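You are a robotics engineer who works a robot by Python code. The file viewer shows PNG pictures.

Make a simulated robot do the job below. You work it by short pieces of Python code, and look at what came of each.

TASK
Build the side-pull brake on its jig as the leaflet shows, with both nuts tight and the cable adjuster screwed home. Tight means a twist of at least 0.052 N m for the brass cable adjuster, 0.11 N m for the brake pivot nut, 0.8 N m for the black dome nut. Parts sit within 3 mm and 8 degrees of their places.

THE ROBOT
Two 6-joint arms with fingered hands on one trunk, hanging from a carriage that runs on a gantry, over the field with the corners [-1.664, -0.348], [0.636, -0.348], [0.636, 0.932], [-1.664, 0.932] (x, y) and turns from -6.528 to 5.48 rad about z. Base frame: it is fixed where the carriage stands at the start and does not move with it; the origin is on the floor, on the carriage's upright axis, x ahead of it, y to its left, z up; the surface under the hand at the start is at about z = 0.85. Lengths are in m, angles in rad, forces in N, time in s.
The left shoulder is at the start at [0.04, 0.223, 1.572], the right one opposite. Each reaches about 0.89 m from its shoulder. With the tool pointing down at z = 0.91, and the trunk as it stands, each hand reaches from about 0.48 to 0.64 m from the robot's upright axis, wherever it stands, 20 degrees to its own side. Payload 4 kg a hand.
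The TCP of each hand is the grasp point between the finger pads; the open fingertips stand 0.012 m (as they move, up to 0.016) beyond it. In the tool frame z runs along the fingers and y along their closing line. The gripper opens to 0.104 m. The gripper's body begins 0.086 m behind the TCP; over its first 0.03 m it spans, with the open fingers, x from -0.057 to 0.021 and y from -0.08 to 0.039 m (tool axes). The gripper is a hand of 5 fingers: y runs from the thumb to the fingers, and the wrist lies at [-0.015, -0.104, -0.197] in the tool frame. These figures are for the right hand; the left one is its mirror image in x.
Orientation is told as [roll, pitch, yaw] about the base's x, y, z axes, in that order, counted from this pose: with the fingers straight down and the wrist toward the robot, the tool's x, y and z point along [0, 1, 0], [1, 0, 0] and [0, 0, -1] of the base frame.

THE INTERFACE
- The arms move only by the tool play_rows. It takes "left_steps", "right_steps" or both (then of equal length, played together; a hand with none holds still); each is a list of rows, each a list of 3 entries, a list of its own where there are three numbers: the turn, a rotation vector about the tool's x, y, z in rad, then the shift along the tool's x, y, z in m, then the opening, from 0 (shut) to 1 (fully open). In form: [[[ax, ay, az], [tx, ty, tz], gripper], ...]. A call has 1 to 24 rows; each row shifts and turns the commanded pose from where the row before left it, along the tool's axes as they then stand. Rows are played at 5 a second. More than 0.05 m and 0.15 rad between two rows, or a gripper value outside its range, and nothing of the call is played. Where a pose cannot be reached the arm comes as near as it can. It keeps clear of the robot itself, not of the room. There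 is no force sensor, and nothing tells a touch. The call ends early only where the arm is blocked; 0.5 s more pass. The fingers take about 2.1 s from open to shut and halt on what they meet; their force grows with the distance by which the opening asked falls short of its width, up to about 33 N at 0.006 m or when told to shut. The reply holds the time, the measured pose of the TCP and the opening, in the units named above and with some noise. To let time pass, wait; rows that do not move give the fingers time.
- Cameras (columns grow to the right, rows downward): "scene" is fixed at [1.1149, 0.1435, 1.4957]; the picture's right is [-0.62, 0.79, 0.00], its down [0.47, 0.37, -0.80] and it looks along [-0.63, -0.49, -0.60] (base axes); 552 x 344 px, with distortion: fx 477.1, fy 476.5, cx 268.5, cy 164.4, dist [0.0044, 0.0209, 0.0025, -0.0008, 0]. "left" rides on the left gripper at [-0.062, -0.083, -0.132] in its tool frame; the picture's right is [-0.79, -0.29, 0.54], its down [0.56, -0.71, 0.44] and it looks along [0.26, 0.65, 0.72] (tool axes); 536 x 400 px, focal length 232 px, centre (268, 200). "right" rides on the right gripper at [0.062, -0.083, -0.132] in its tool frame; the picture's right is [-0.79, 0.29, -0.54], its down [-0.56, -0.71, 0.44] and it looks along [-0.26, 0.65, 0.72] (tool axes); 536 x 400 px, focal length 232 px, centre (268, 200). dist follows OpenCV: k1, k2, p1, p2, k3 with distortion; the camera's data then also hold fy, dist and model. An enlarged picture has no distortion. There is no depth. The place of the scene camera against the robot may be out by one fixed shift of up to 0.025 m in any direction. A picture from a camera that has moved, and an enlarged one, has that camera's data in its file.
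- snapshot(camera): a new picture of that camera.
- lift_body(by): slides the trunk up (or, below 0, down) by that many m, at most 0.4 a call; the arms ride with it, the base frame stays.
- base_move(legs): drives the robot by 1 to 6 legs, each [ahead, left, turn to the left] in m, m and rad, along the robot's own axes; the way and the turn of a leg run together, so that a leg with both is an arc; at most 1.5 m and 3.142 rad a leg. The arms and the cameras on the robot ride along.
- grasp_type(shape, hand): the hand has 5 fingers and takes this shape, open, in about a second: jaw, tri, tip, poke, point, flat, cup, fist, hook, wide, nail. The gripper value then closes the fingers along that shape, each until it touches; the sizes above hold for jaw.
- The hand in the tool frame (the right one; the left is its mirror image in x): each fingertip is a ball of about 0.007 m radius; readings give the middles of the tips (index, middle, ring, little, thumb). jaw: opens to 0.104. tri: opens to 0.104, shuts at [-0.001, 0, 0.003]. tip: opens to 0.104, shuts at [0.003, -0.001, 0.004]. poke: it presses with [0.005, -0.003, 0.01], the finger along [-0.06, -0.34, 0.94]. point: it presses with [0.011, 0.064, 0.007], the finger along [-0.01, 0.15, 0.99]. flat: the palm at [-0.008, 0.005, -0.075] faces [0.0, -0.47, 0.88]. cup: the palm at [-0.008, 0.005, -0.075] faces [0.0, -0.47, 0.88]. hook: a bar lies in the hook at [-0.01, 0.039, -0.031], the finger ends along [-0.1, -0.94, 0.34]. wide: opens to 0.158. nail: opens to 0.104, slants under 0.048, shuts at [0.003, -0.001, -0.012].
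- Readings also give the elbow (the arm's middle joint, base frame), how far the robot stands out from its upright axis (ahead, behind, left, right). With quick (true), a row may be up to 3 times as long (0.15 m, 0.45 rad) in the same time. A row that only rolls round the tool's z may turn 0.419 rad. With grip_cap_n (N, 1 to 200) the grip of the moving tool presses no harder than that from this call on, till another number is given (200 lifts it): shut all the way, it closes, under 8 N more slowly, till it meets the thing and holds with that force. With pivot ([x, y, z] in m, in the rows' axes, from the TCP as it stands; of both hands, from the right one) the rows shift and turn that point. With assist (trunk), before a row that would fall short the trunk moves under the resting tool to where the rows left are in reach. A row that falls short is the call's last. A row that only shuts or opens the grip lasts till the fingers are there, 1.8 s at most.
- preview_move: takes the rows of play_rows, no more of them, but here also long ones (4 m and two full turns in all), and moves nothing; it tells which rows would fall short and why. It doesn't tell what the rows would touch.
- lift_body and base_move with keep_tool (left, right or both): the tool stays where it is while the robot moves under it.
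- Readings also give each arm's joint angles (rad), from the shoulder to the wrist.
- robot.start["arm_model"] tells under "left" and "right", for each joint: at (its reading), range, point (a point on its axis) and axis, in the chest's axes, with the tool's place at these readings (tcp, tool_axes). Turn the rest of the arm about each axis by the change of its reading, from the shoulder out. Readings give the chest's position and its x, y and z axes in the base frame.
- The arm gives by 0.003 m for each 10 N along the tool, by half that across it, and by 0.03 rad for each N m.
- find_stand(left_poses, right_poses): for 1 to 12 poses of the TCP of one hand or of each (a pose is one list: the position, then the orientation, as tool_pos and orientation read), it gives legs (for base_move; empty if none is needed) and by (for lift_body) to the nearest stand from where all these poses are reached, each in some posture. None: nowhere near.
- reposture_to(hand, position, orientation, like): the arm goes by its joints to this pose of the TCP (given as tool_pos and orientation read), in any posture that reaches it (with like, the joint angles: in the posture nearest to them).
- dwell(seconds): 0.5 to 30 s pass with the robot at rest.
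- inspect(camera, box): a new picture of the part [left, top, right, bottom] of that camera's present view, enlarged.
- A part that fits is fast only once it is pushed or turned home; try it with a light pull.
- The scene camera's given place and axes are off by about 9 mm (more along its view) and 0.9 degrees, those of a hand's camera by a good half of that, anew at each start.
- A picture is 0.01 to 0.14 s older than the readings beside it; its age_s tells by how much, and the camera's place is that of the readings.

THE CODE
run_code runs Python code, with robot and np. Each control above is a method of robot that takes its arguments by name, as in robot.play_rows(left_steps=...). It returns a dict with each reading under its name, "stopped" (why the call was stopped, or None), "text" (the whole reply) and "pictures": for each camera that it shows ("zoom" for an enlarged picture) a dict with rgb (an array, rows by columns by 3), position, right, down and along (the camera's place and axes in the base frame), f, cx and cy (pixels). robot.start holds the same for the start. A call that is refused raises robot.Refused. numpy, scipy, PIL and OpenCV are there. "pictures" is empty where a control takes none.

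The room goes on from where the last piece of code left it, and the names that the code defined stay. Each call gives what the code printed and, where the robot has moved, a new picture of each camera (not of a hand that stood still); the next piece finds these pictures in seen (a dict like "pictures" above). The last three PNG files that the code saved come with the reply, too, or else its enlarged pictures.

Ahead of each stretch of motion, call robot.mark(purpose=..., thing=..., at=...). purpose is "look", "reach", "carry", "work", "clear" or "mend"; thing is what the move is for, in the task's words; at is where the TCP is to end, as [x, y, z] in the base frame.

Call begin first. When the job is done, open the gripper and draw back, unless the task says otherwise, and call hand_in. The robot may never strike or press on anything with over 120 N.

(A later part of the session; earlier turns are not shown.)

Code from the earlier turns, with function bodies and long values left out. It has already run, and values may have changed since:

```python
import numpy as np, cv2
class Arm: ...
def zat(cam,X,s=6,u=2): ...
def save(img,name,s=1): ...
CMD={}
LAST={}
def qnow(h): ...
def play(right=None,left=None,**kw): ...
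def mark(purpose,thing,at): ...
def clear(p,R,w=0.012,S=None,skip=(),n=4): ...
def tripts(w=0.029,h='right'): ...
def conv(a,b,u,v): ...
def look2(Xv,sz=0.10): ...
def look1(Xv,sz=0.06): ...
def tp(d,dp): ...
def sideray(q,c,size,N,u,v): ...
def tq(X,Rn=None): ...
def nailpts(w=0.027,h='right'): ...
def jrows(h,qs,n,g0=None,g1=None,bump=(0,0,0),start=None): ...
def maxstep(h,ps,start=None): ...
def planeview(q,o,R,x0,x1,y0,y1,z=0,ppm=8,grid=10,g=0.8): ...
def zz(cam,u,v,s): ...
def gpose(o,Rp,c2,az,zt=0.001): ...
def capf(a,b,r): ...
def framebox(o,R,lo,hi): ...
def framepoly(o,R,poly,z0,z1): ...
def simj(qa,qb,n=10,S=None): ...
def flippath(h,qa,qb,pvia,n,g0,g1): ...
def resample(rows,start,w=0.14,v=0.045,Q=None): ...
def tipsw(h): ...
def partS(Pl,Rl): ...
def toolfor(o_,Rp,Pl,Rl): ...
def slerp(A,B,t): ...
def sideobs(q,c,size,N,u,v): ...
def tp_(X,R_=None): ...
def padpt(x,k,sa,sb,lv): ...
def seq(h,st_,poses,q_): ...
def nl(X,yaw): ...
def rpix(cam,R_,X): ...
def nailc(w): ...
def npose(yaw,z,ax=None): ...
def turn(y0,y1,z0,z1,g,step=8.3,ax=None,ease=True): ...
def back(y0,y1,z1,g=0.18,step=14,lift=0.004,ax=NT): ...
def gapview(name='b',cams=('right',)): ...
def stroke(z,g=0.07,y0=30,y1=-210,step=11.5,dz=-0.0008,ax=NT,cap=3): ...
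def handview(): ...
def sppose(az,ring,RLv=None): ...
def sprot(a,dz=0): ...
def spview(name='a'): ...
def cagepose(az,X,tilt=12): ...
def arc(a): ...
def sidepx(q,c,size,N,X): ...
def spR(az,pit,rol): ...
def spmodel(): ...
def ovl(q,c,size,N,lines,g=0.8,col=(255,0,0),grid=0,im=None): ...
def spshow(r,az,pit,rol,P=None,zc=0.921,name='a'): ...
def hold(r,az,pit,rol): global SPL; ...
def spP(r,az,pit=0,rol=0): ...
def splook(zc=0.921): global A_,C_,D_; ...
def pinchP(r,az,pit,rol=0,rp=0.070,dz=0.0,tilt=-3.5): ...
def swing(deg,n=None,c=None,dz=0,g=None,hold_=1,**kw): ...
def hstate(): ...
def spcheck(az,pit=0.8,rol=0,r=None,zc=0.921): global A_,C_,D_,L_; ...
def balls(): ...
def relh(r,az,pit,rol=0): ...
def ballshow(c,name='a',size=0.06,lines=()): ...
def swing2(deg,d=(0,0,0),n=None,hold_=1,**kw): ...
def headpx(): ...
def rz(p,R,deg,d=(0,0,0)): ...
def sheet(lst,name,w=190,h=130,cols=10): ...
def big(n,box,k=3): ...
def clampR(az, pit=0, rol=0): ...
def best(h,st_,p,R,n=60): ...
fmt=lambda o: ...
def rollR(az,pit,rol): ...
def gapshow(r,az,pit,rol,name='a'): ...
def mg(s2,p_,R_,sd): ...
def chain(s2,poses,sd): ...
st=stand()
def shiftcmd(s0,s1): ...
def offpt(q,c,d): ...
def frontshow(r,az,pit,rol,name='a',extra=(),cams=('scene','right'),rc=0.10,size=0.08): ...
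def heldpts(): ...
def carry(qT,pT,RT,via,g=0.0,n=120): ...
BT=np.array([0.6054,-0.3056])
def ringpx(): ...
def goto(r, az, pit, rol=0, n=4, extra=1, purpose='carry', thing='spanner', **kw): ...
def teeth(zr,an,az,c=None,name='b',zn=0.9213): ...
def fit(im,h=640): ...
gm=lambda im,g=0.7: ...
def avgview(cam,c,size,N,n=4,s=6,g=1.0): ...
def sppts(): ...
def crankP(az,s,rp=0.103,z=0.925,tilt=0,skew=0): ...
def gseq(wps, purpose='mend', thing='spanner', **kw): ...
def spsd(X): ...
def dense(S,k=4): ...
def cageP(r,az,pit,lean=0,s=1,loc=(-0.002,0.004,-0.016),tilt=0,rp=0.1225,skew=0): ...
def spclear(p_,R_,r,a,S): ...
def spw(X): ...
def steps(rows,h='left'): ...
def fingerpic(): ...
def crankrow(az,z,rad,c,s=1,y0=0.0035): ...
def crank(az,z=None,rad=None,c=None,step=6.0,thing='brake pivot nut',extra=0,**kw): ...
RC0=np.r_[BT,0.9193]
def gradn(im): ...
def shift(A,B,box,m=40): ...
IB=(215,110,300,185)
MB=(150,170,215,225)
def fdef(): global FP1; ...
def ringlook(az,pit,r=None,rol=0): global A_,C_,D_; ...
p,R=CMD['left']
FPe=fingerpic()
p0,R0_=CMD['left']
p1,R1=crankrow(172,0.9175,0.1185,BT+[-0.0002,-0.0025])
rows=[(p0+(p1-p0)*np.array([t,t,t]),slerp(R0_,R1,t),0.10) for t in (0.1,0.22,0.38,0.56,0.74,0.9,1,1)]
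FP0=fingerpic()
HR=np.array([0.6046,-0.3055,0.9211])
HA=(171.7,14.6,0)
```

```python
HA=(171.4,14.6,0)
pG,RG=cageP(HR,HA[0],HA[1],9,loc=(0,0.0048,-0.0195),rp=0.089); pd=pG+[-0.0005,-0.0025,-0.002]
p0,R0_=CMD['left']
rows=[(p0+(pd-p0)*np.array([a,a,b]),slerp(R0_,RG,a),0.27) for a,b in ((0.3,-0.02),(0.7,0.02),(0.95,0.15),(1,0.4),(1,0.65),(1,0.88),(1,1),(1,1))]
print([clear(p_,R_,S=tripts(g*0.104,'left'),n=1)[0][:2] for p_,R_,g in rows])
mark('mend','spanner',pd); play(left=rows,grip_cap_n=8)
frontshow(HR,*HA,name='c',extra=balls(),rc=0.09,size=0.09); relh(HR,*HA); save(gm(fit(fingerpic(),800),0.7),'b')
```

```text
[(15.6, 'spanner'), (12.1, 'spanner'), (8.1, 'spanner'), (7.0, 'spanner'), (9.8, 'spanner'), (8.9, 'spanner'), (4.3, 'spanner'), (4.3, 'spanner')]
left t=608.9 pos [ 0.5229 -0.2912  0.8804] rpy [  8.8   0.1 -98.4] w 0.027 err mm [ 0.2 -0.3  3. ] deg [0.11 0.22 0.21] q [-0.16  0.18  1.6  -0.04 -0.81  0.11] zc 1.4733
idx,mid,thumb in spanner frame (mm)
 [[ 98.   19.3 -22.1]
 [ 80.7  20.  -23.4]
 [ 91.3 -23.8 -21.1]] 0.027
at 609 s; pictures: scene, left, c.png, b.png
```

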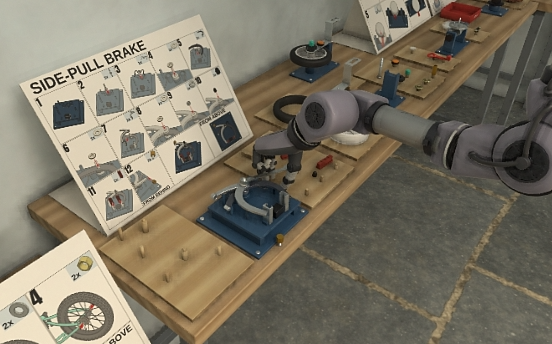

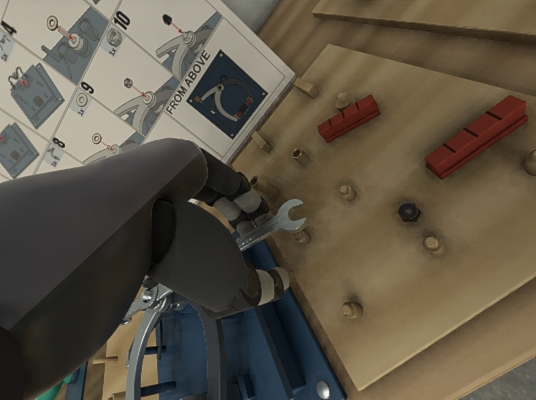

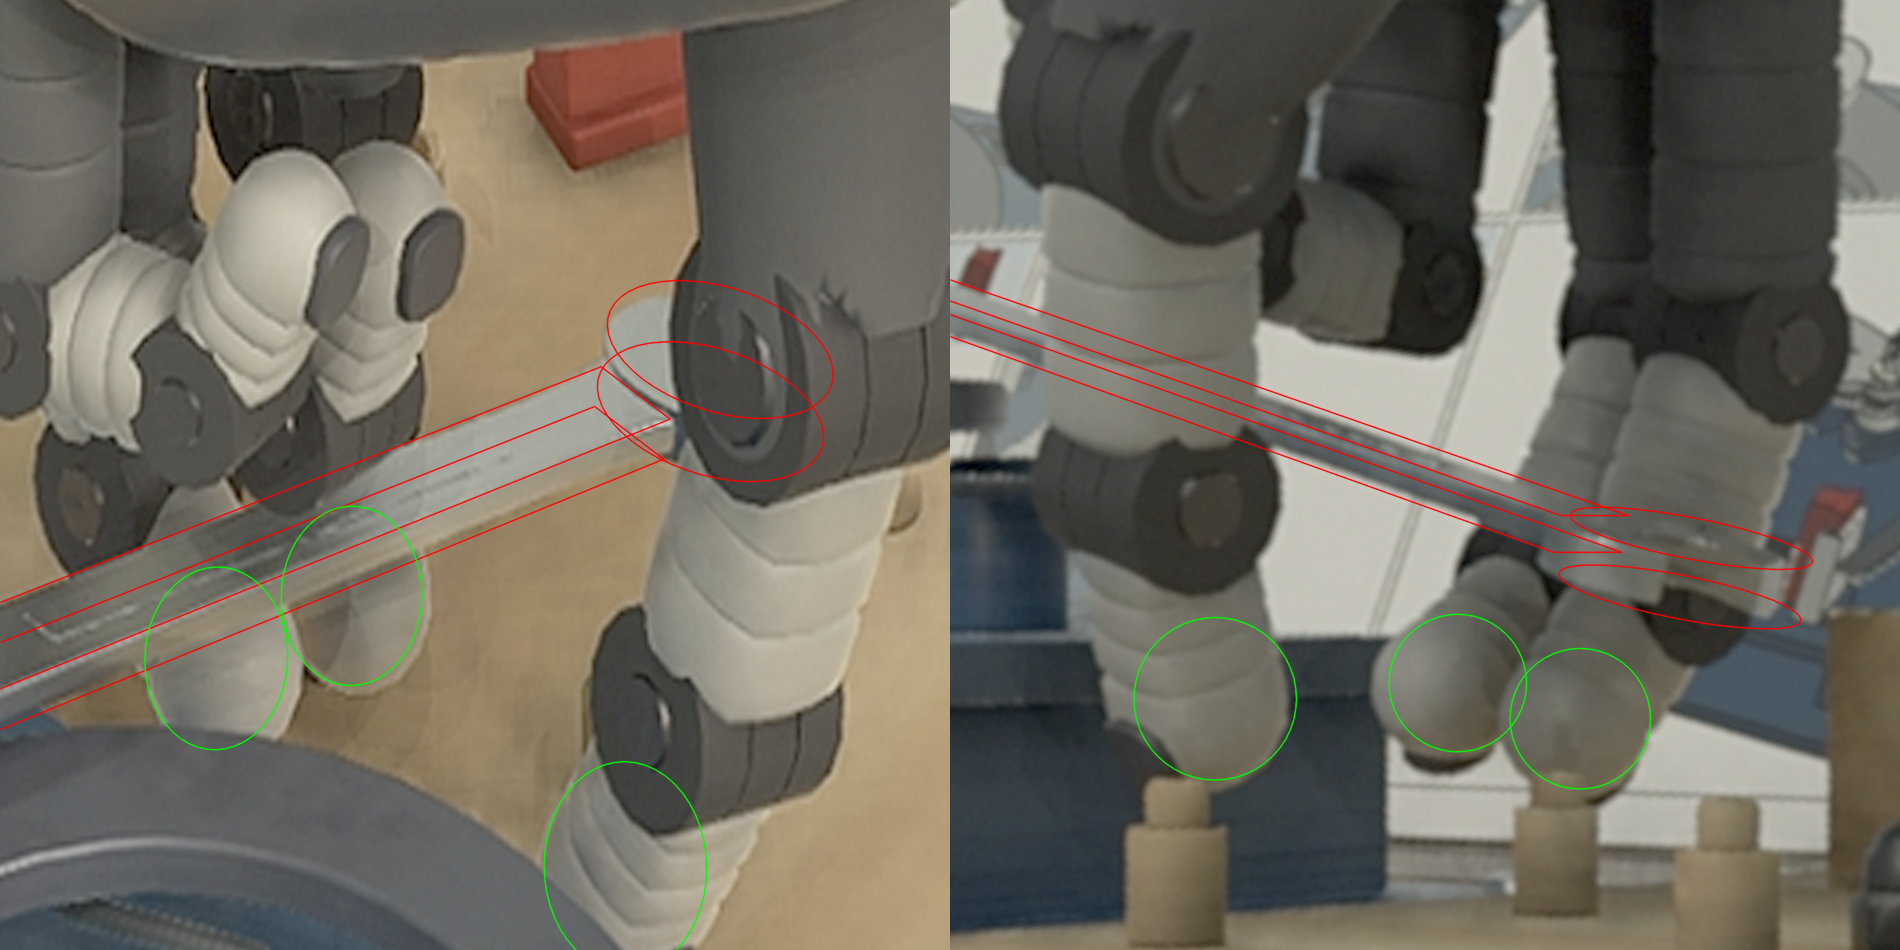

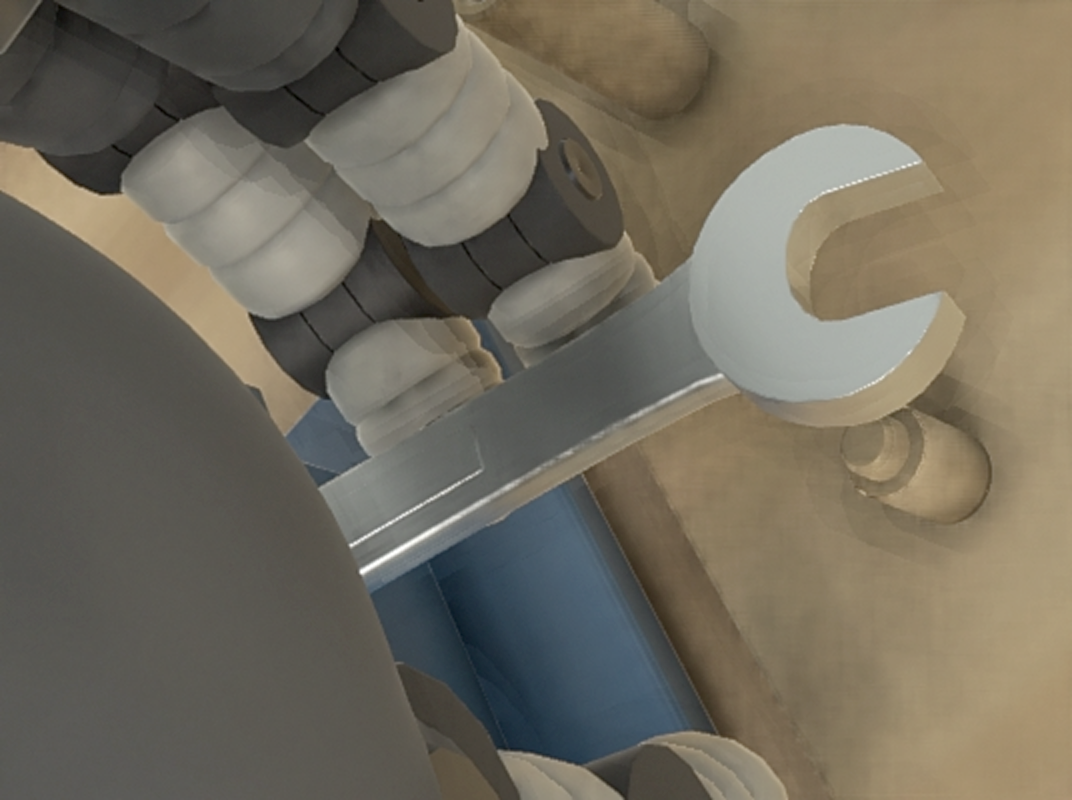

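```python
p,R=CMD['left']; p1=p+[0.0001,0.0008,0]; mark('mend','spanner',p1); play(left=[(p1,R,0.2),(p1,R,0.0),(p1,R,0.0)])
print([LAST['left_fingertips'][i] for i in (0,1,4)]); FPe=fingerpic()
frontshow(HR,*HA,name='c',extra=balls(),rc=0.09,size=0.09); relh(HR,*HA); save(gm(fit(FPe,800),0.7),'b')
```

```text
left t=611.2 pos [ 0.5229 -0.2912  0.8804] rpy [  8.8   0.1 -98.4] w 0.0 err mm [ 0.2 -1.2  3. ] deg [0.1 0.2 0.2] q [-0.16  0.19  1.6  -0.03 -0.8   0.11] zc 1.4733
[[-0.0065, 0.0026, 0.0039], [0.01, 0.0033, 0.0036], [0.0001, -0.0028, 0.0031]]
idx,mid,thumb in spanner frame (mm)
 [[ 97.3   0.7 -21.8]
 [ 80.9   1.3 -23.1]
 [ 90.7  -4.7 -21.6]] 0.0
at 612 s; pictures: scene, left, c.png, b.png
```

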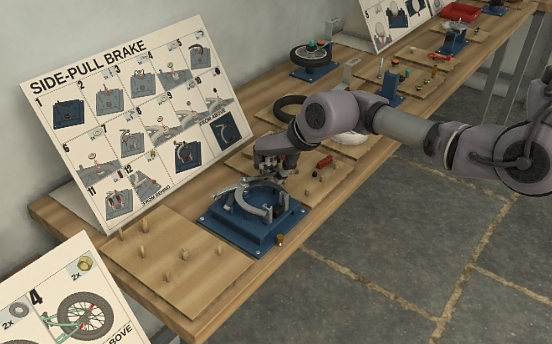

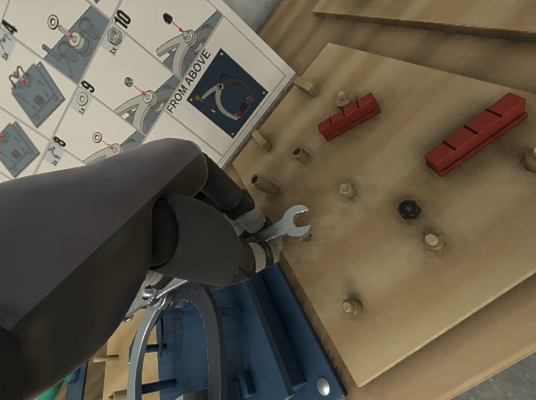

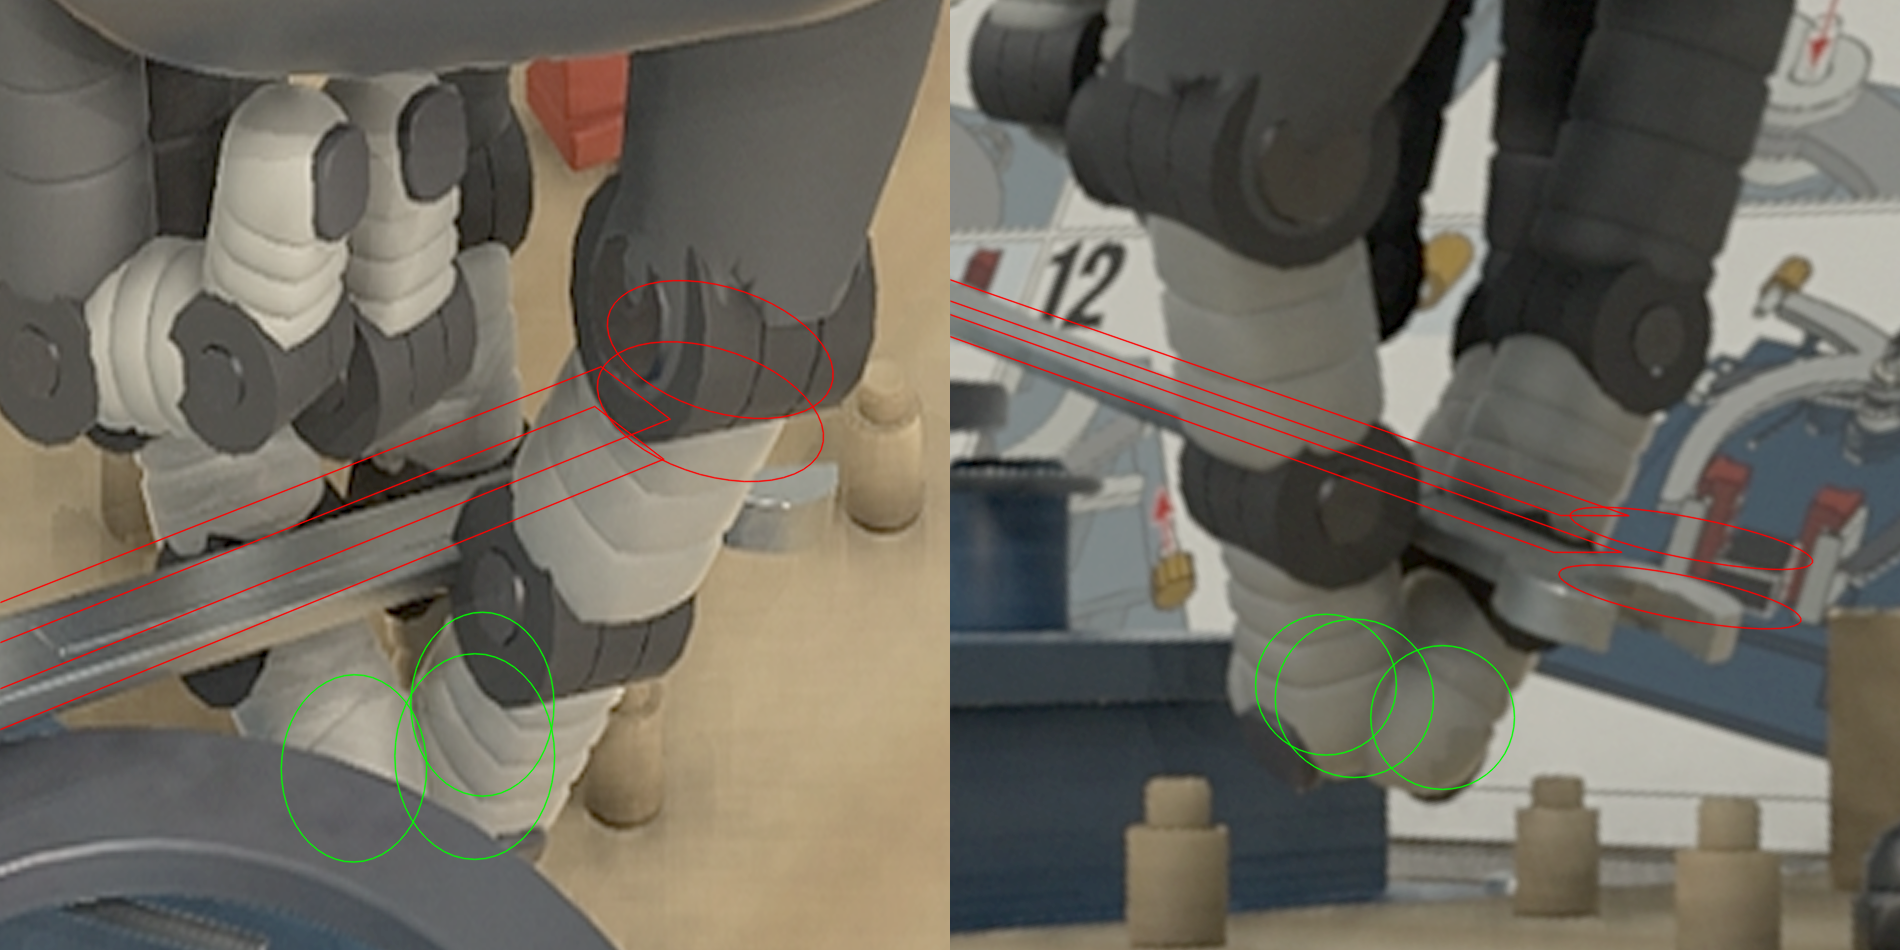

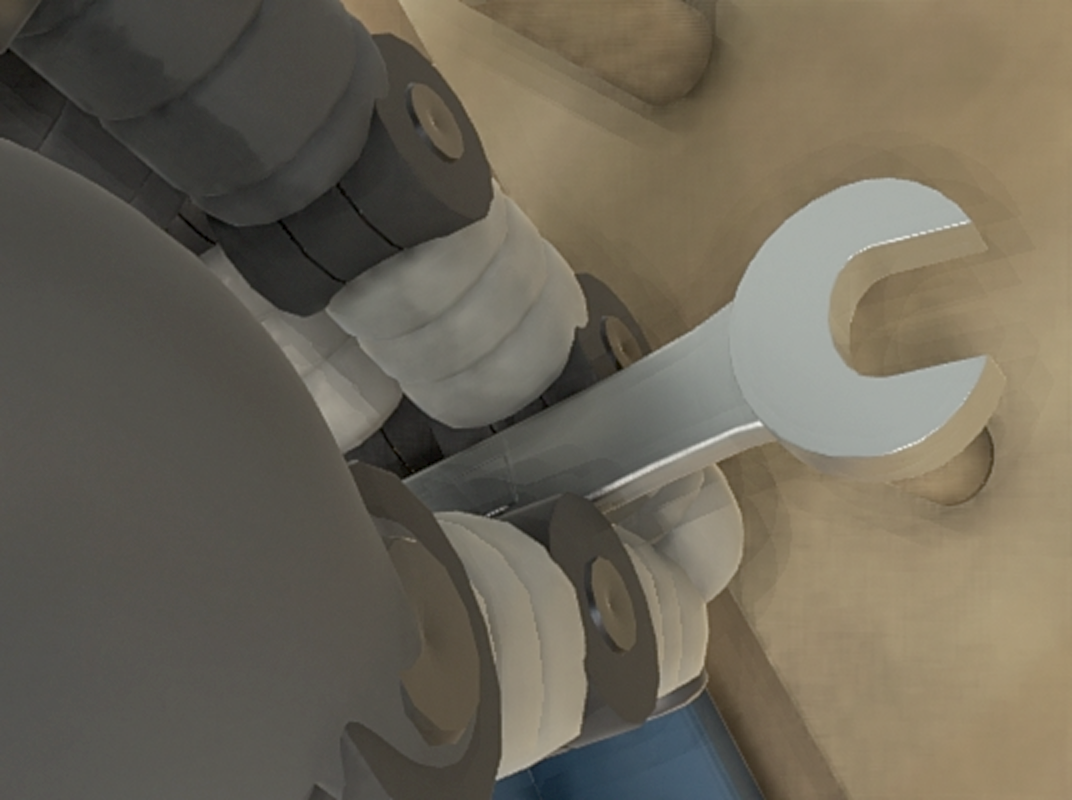

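```python
p0,R0_=CMD['left']; rows=[]
pa,Ra=cageP(HR,171.4,14.6,9,loc=(0,0.0048,-0.0195),rp=0.089); off=p0-pa
for t in (0.08,0.2,0.36,0.54,0.72,0.88,1,1):
    p_,R_=cageP(HR+(RC0-HR)*t,171.4,14.6-19.6*t,9*(1-t),loc=(0,0.0048,-0.0195+0.005*t),rp=0.089+0.003*t); rows.append((p_+off,R_,0.0))
mark('work','brake pivot nut',rows[-1][0]); play(left=rows); print([LAST['left_fingertips'][i] for i in (0,1,4)])
FP0=fingerpic(); save(gm(np.hstack([fit(FPe,700),fit(FP0,700)]),0.7),'b')
ringlook(169,-5.0); frontshow(RC0,169,-5.0,0,name='c',extra=balls(),rc=0.09,size=0.09)
```

```text
left t=614.0 pos [ 0.5158 -0.2881  0.9124] rpy [  0.2  -0.  -98.3] w 0.0 err mm [0.7 0.8 1.5] deg [-0.04 -0.24  0.29] q [-0.19  0.28  1.74  0.19 -0.9   0.13] zc 1.4733
[[-0.0065, 0.0026, 0.0039], [0.01, 0.0033, 0.0036], [0.0001, -0.0028, 0.0031]]
at 614 s; pictures: scene, left, b.png, a.png, c.png
```

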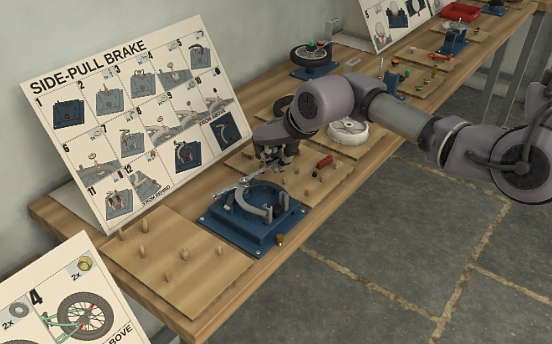

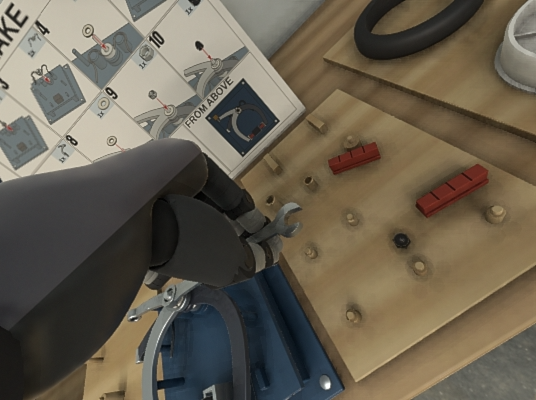

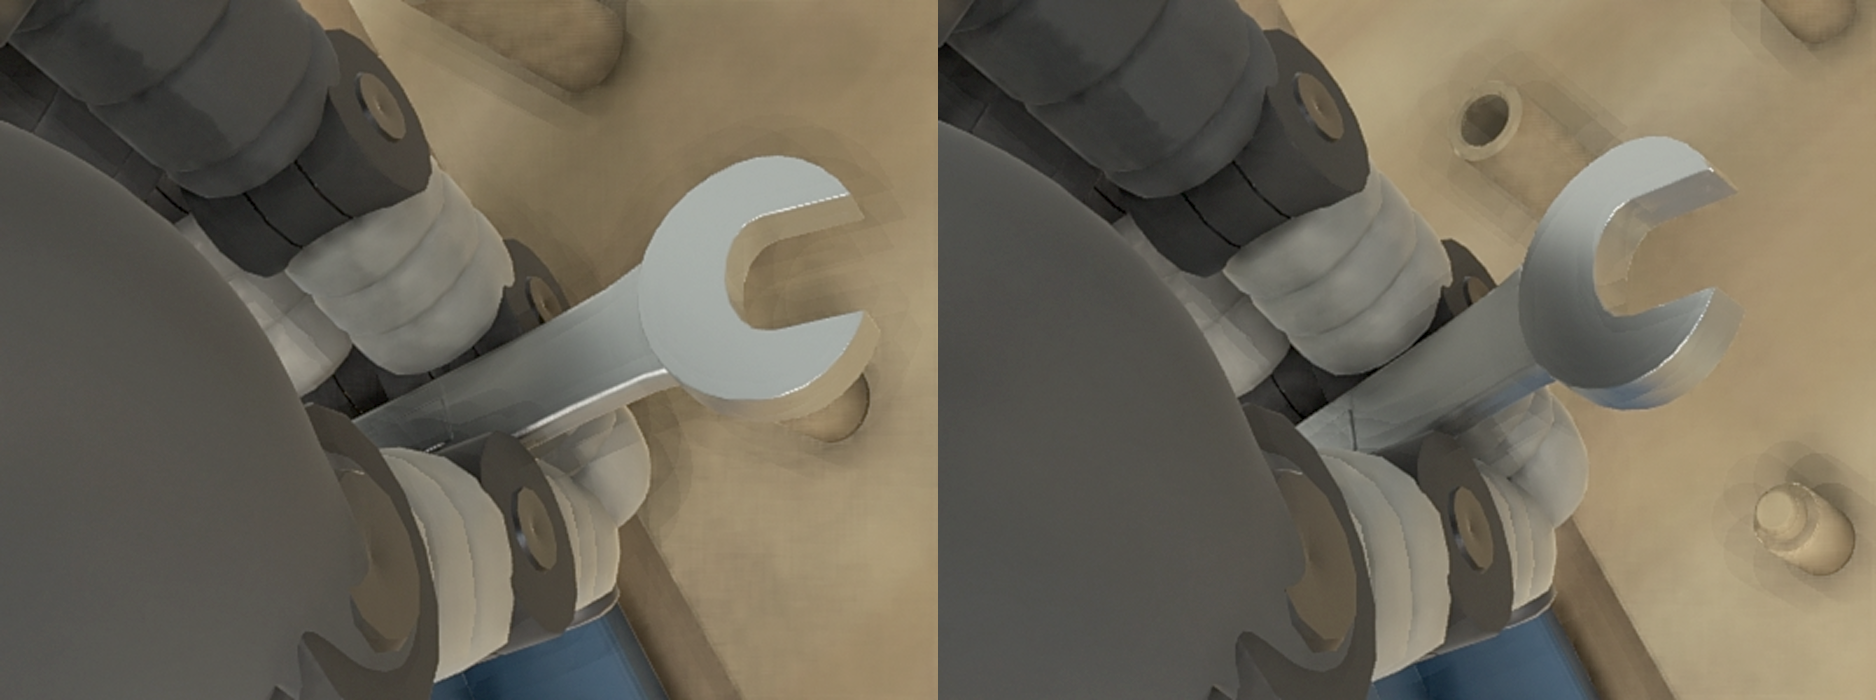

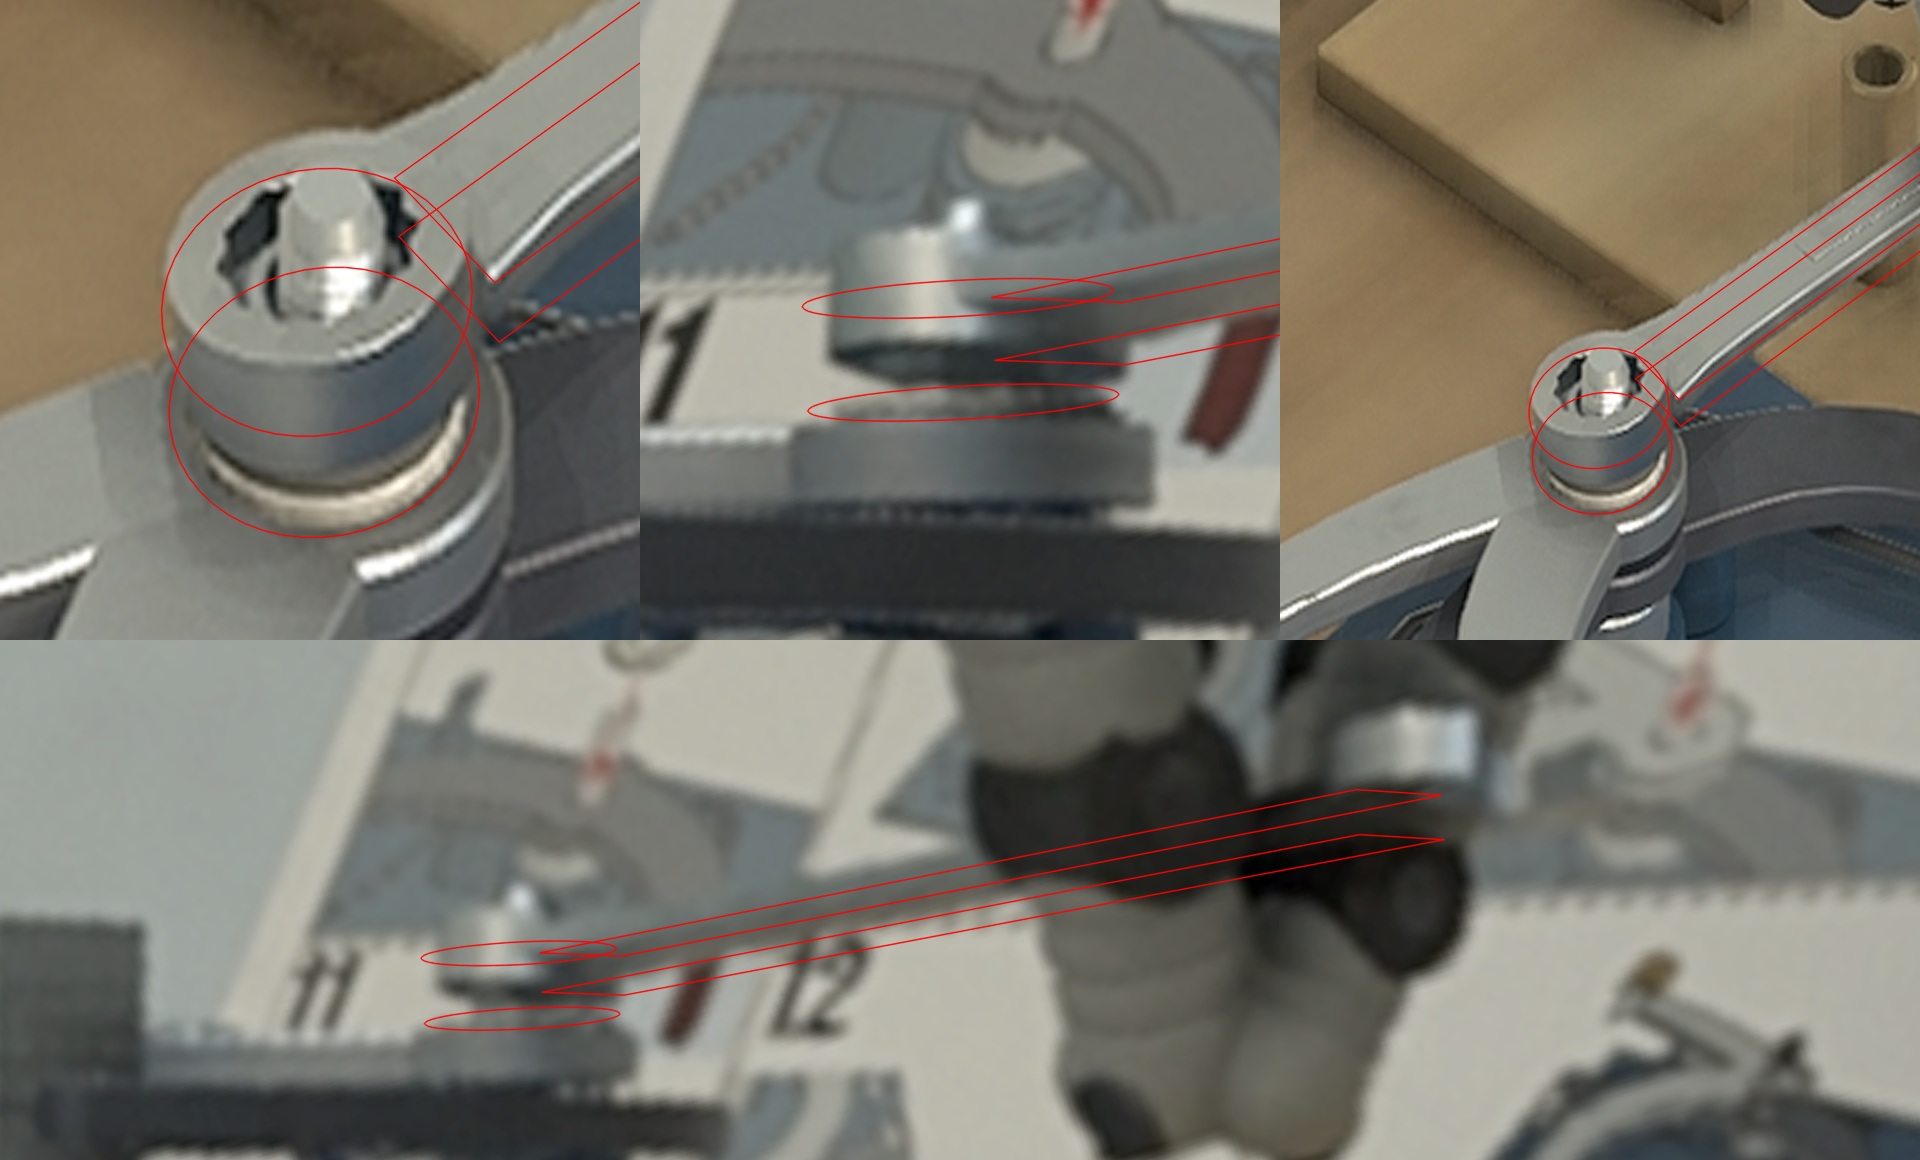

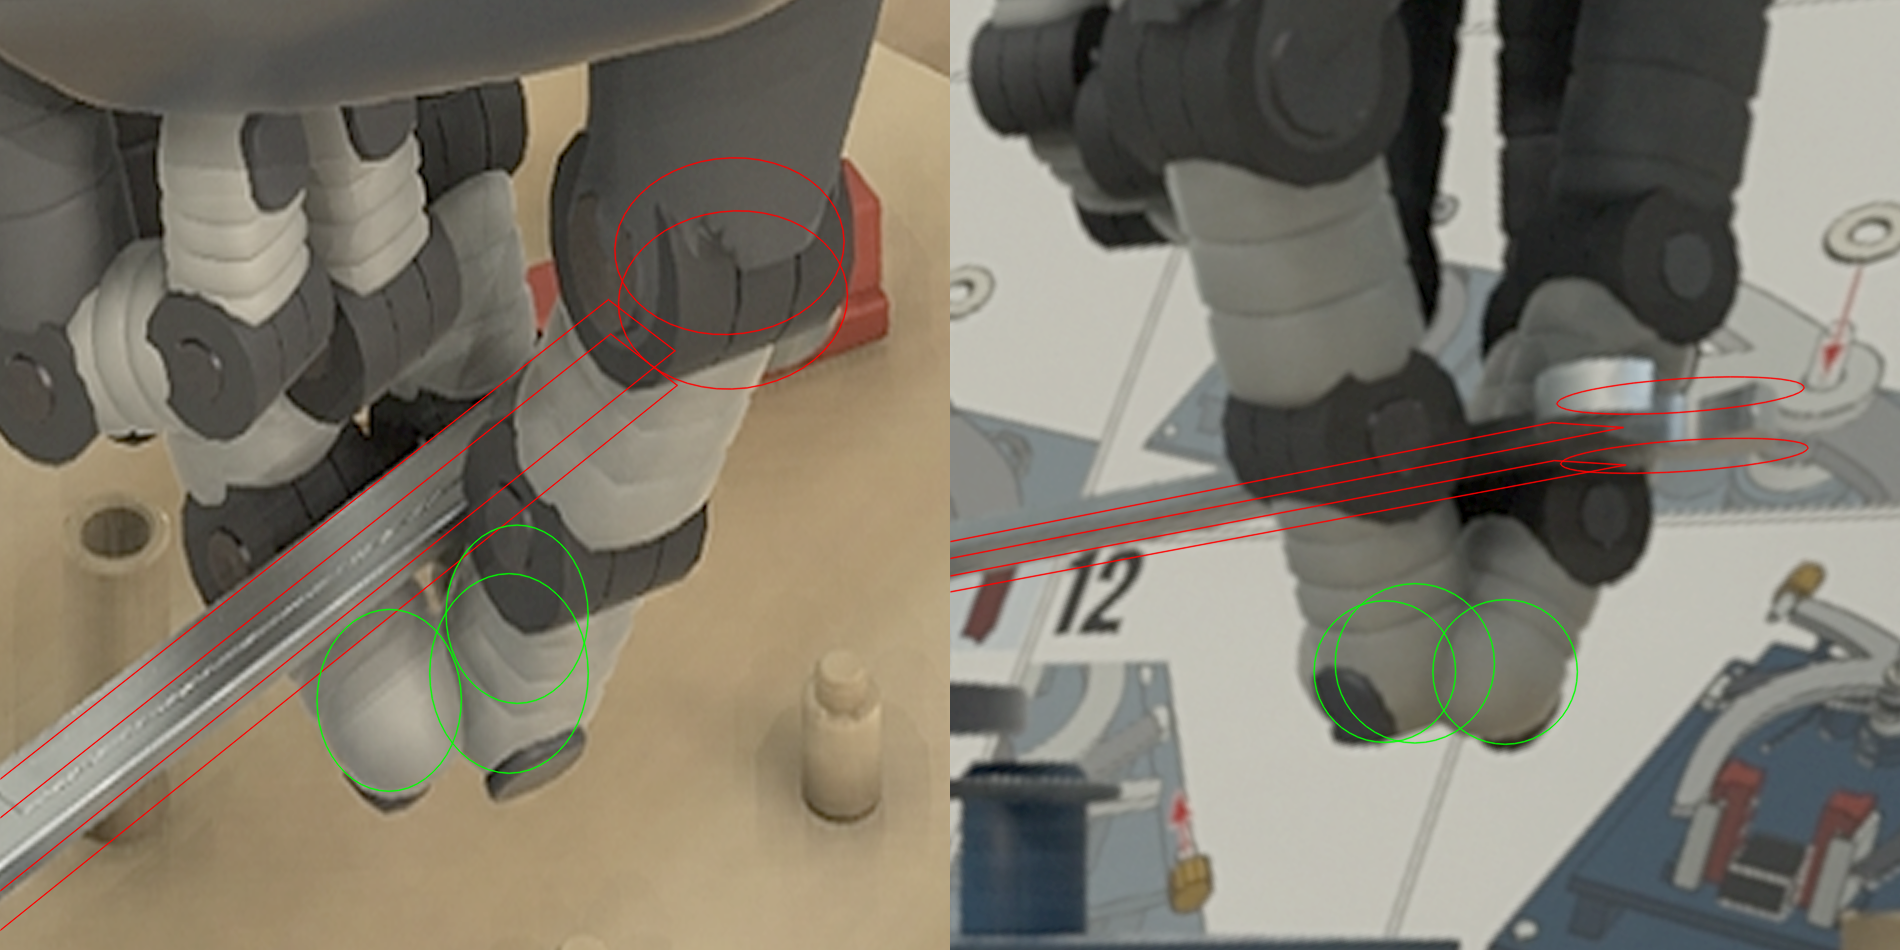

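```python
hold(np.array([0.6047,-0.3060,0.9217]),169,-4.7,-13)
rr=np.array([0.6051,-0.3058,0.9197])
P_=[spP(rr,az,-4.5,0) for az in (169,160,150,140,135,130)]
print(np.round(chain(st,P_,qnow('left'))[0],2),[clear(p_,R_,S=tripts(-0.009,'left'),skip=('spanner',),n=1)[0][:2] for p_,R_ in P_])
gseq([(rr+[0,0,0.001],169.5,-4.5,-6,2),(rr,169.5,-4.5,0,2),(rr,169.5,-4.5,0,1)],purpose='work',thing='brake pivot nut')
FP0=fingerpic(); save(gm(np.hstack([fit(FPe,700),fit(FP0,700)]),0.7),'b'); print([LAST['left_fingertips'][i] for i in (0,1,4)])
ringlook(169.5,-4.5); frontshow(RC0,169.5,-4.5,0,name='c',extra=balls(),rc=0.09,size=0.09)
```

```text
[0.43 0.52 0.63 0.73 0.74 0.76] [(28.0, 'plate'), (25.3, 'darkarm'), (18.3, 'darkarm'), (9.7, 'darkarm'), (6.0, 'darkarm'), (2.0, 'darkarm')]
left t=615.4 pos [ 0.5157 -0.2924  0.9111] rpy [ -0.4 -13.1 -96.7] w 0.0 err mm [1.  1.1 2.1] deg [-0.2  -0.08  0.33] q [-0.29  0.26  1.71  0.08 -0.55  0.22] zc 1.4733
[[-0.0052, -0.0007, 0.0037], [0.0097, 0.0015, 0.0006], [0.0011, 0.0037, -0.0003]]
at 615 s; pictures: scene, left, b.png, a.png, c.png
```

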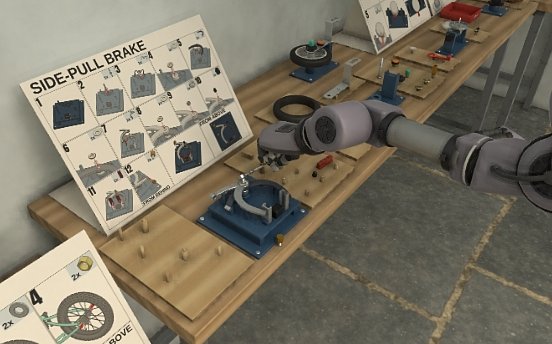

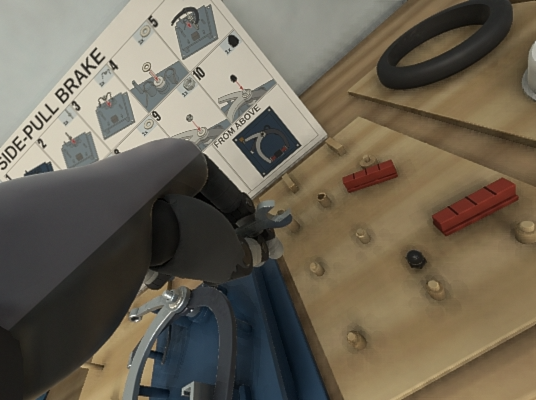

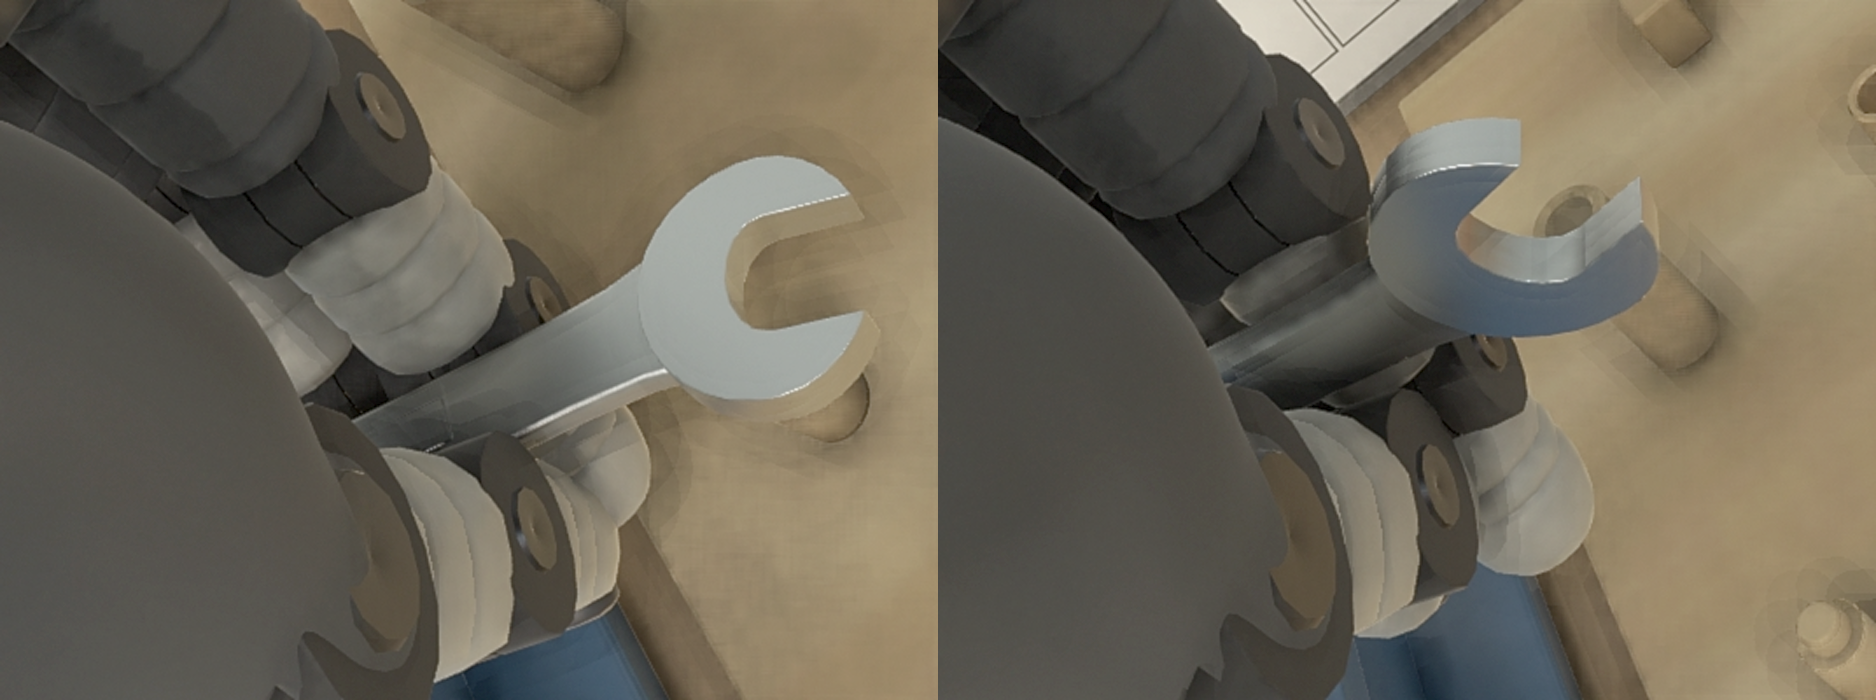

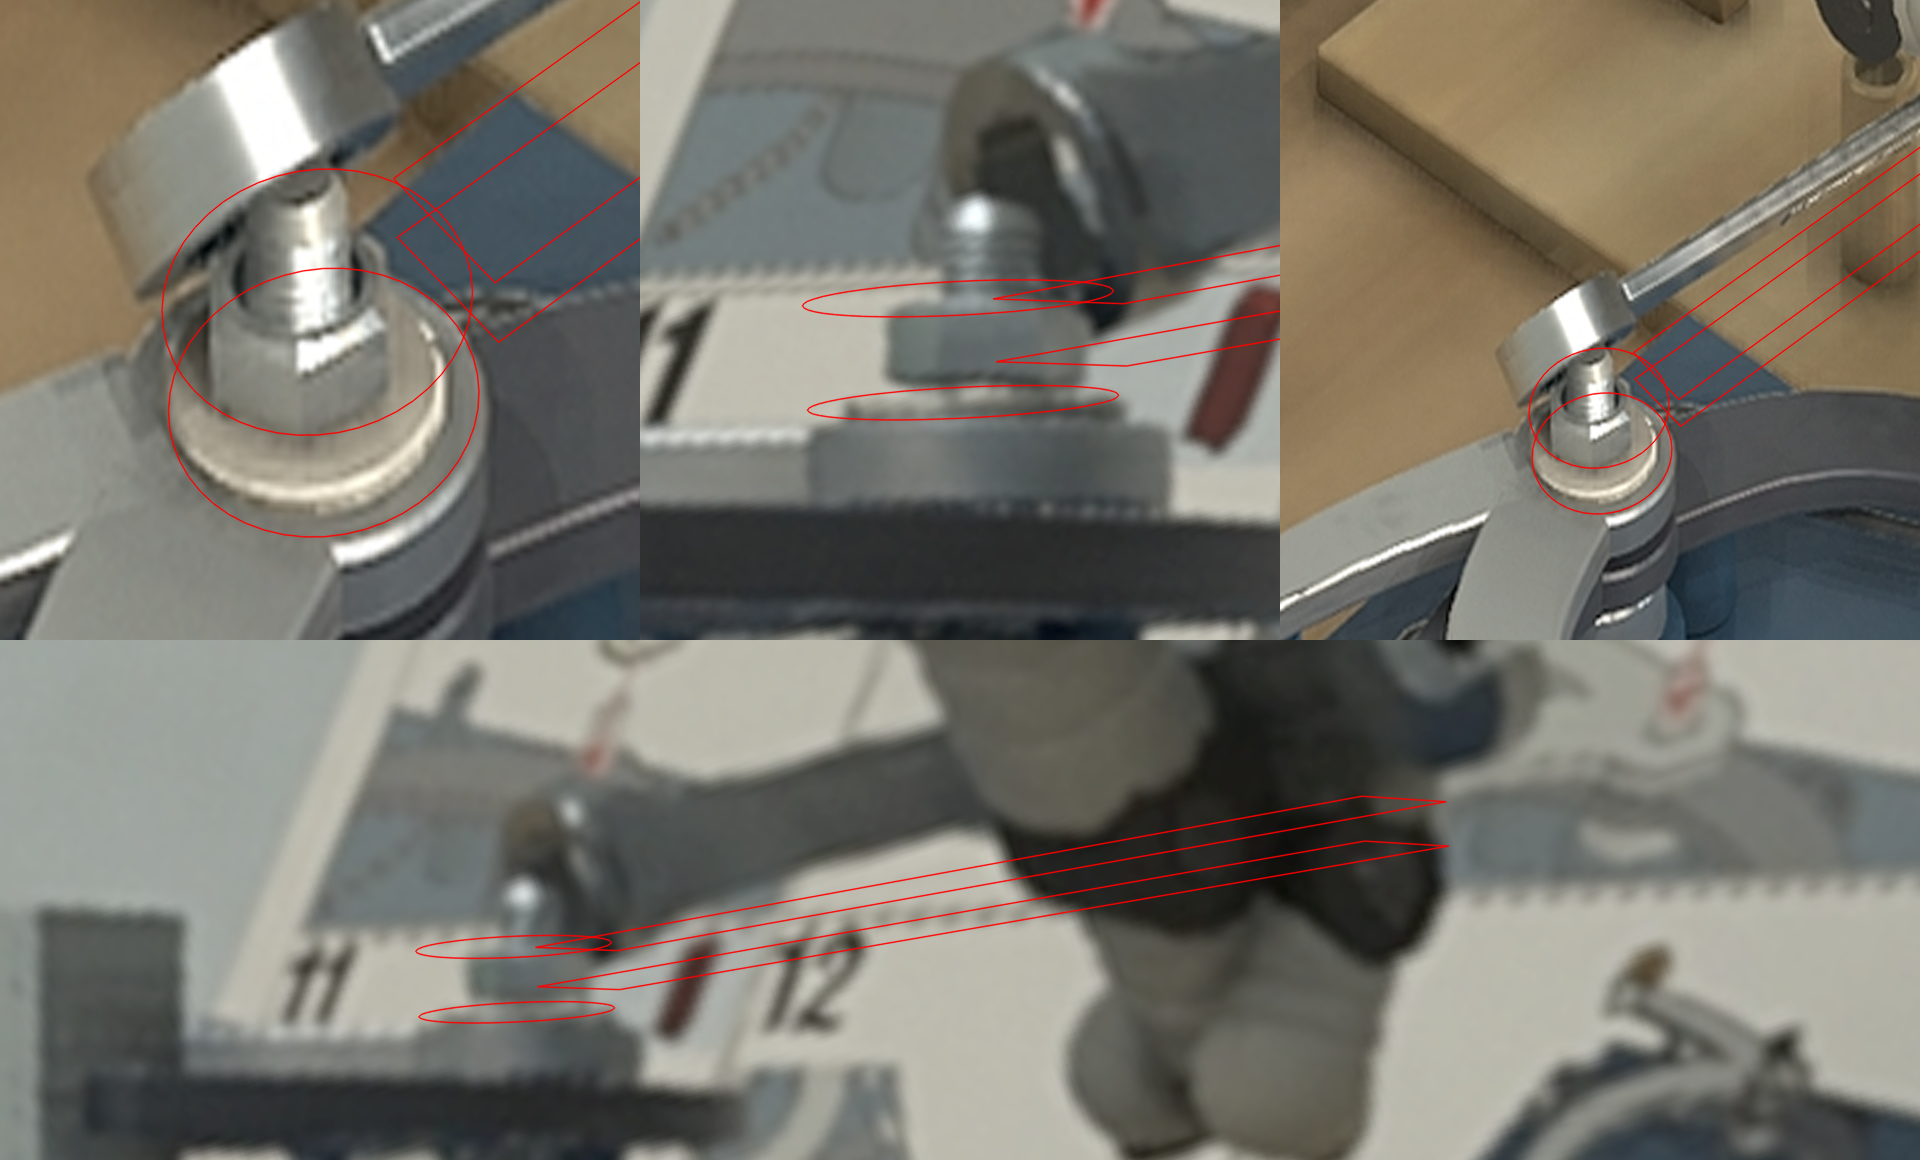

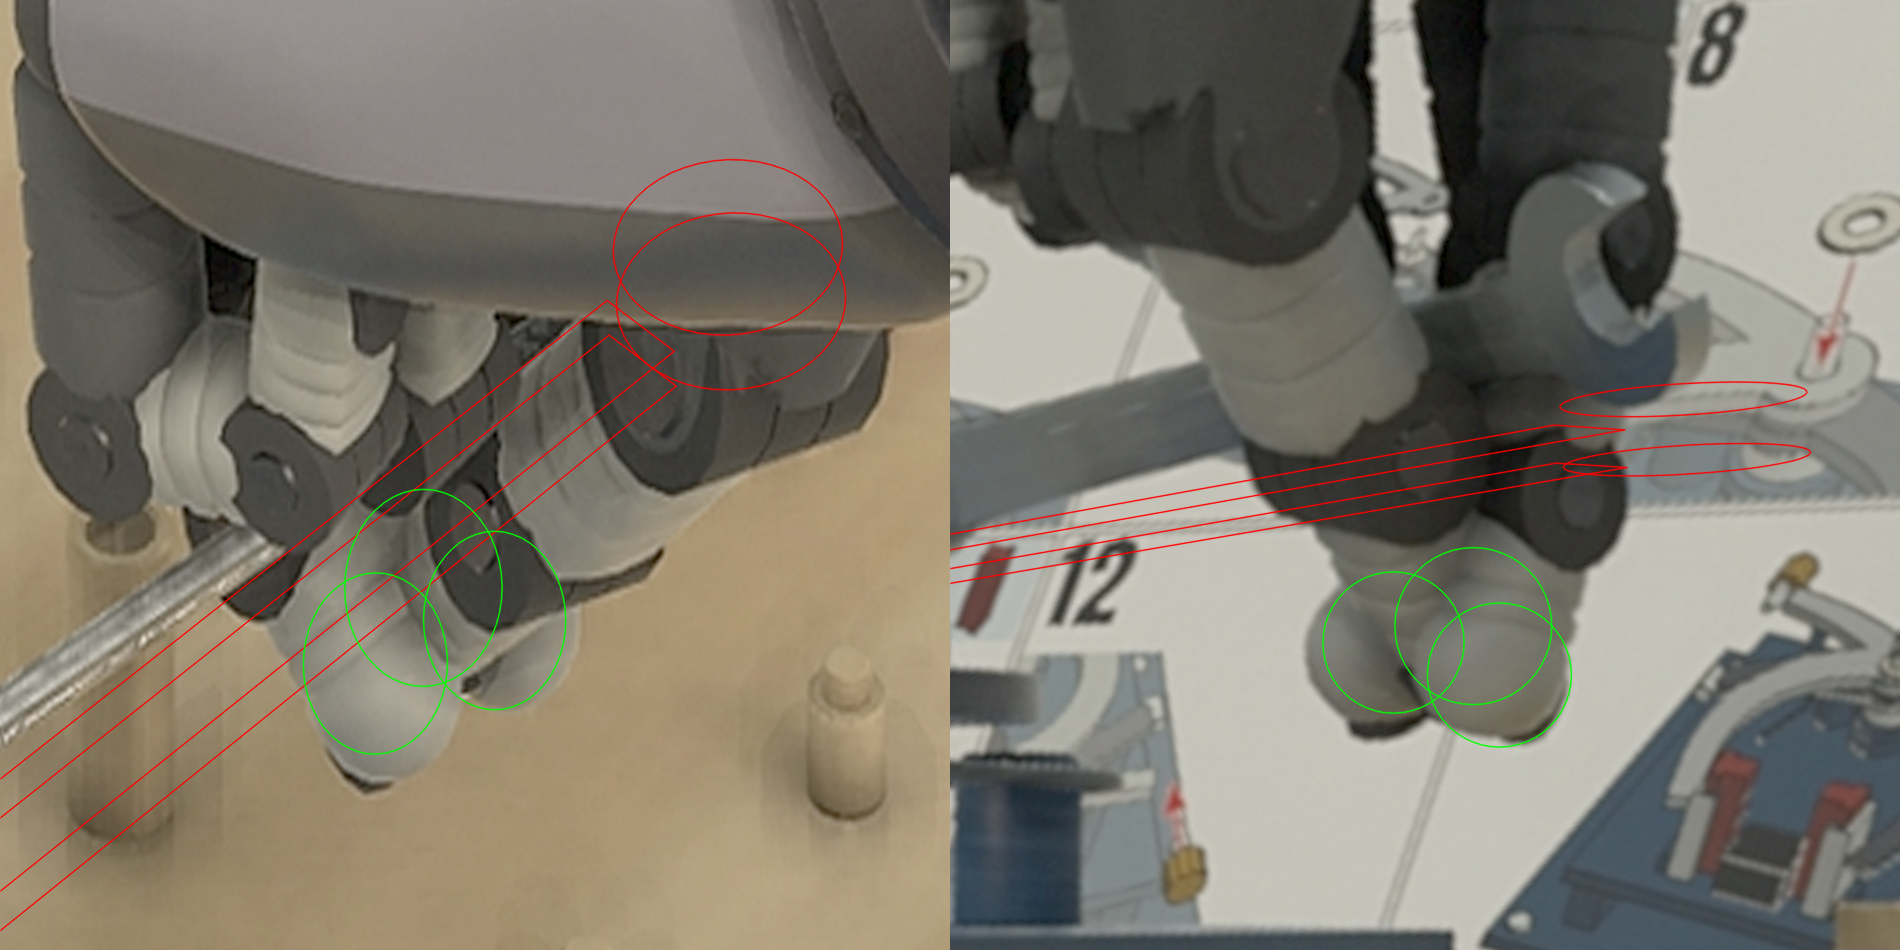

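```python
r_=np.array([0.605,-0.3115,0.928]); a_=(163.3,-5.5,-57)
A_=zat('scene',np.r_[BT,0.925],6,2); C_=zat('right',np.r_[BT,0.925],6,2); D_=zat('right',r_+spR(*a_)[:,0]*0.06,3,2); spshow(r_,*a_,zc=0.925)
frontshow(r_,*a_,name='c',rc=0.10,size=0.09,cams=('scene','right','left'))
c_=np.r_[BT,0.919]
save(np.hstack([avgview('right',c_,0.02,900,n=6),avgview('scene',c_,0.02,900,n=6)]),'b')
```

```text
at 615 s; pictures: a.png, c.png, b.png
```

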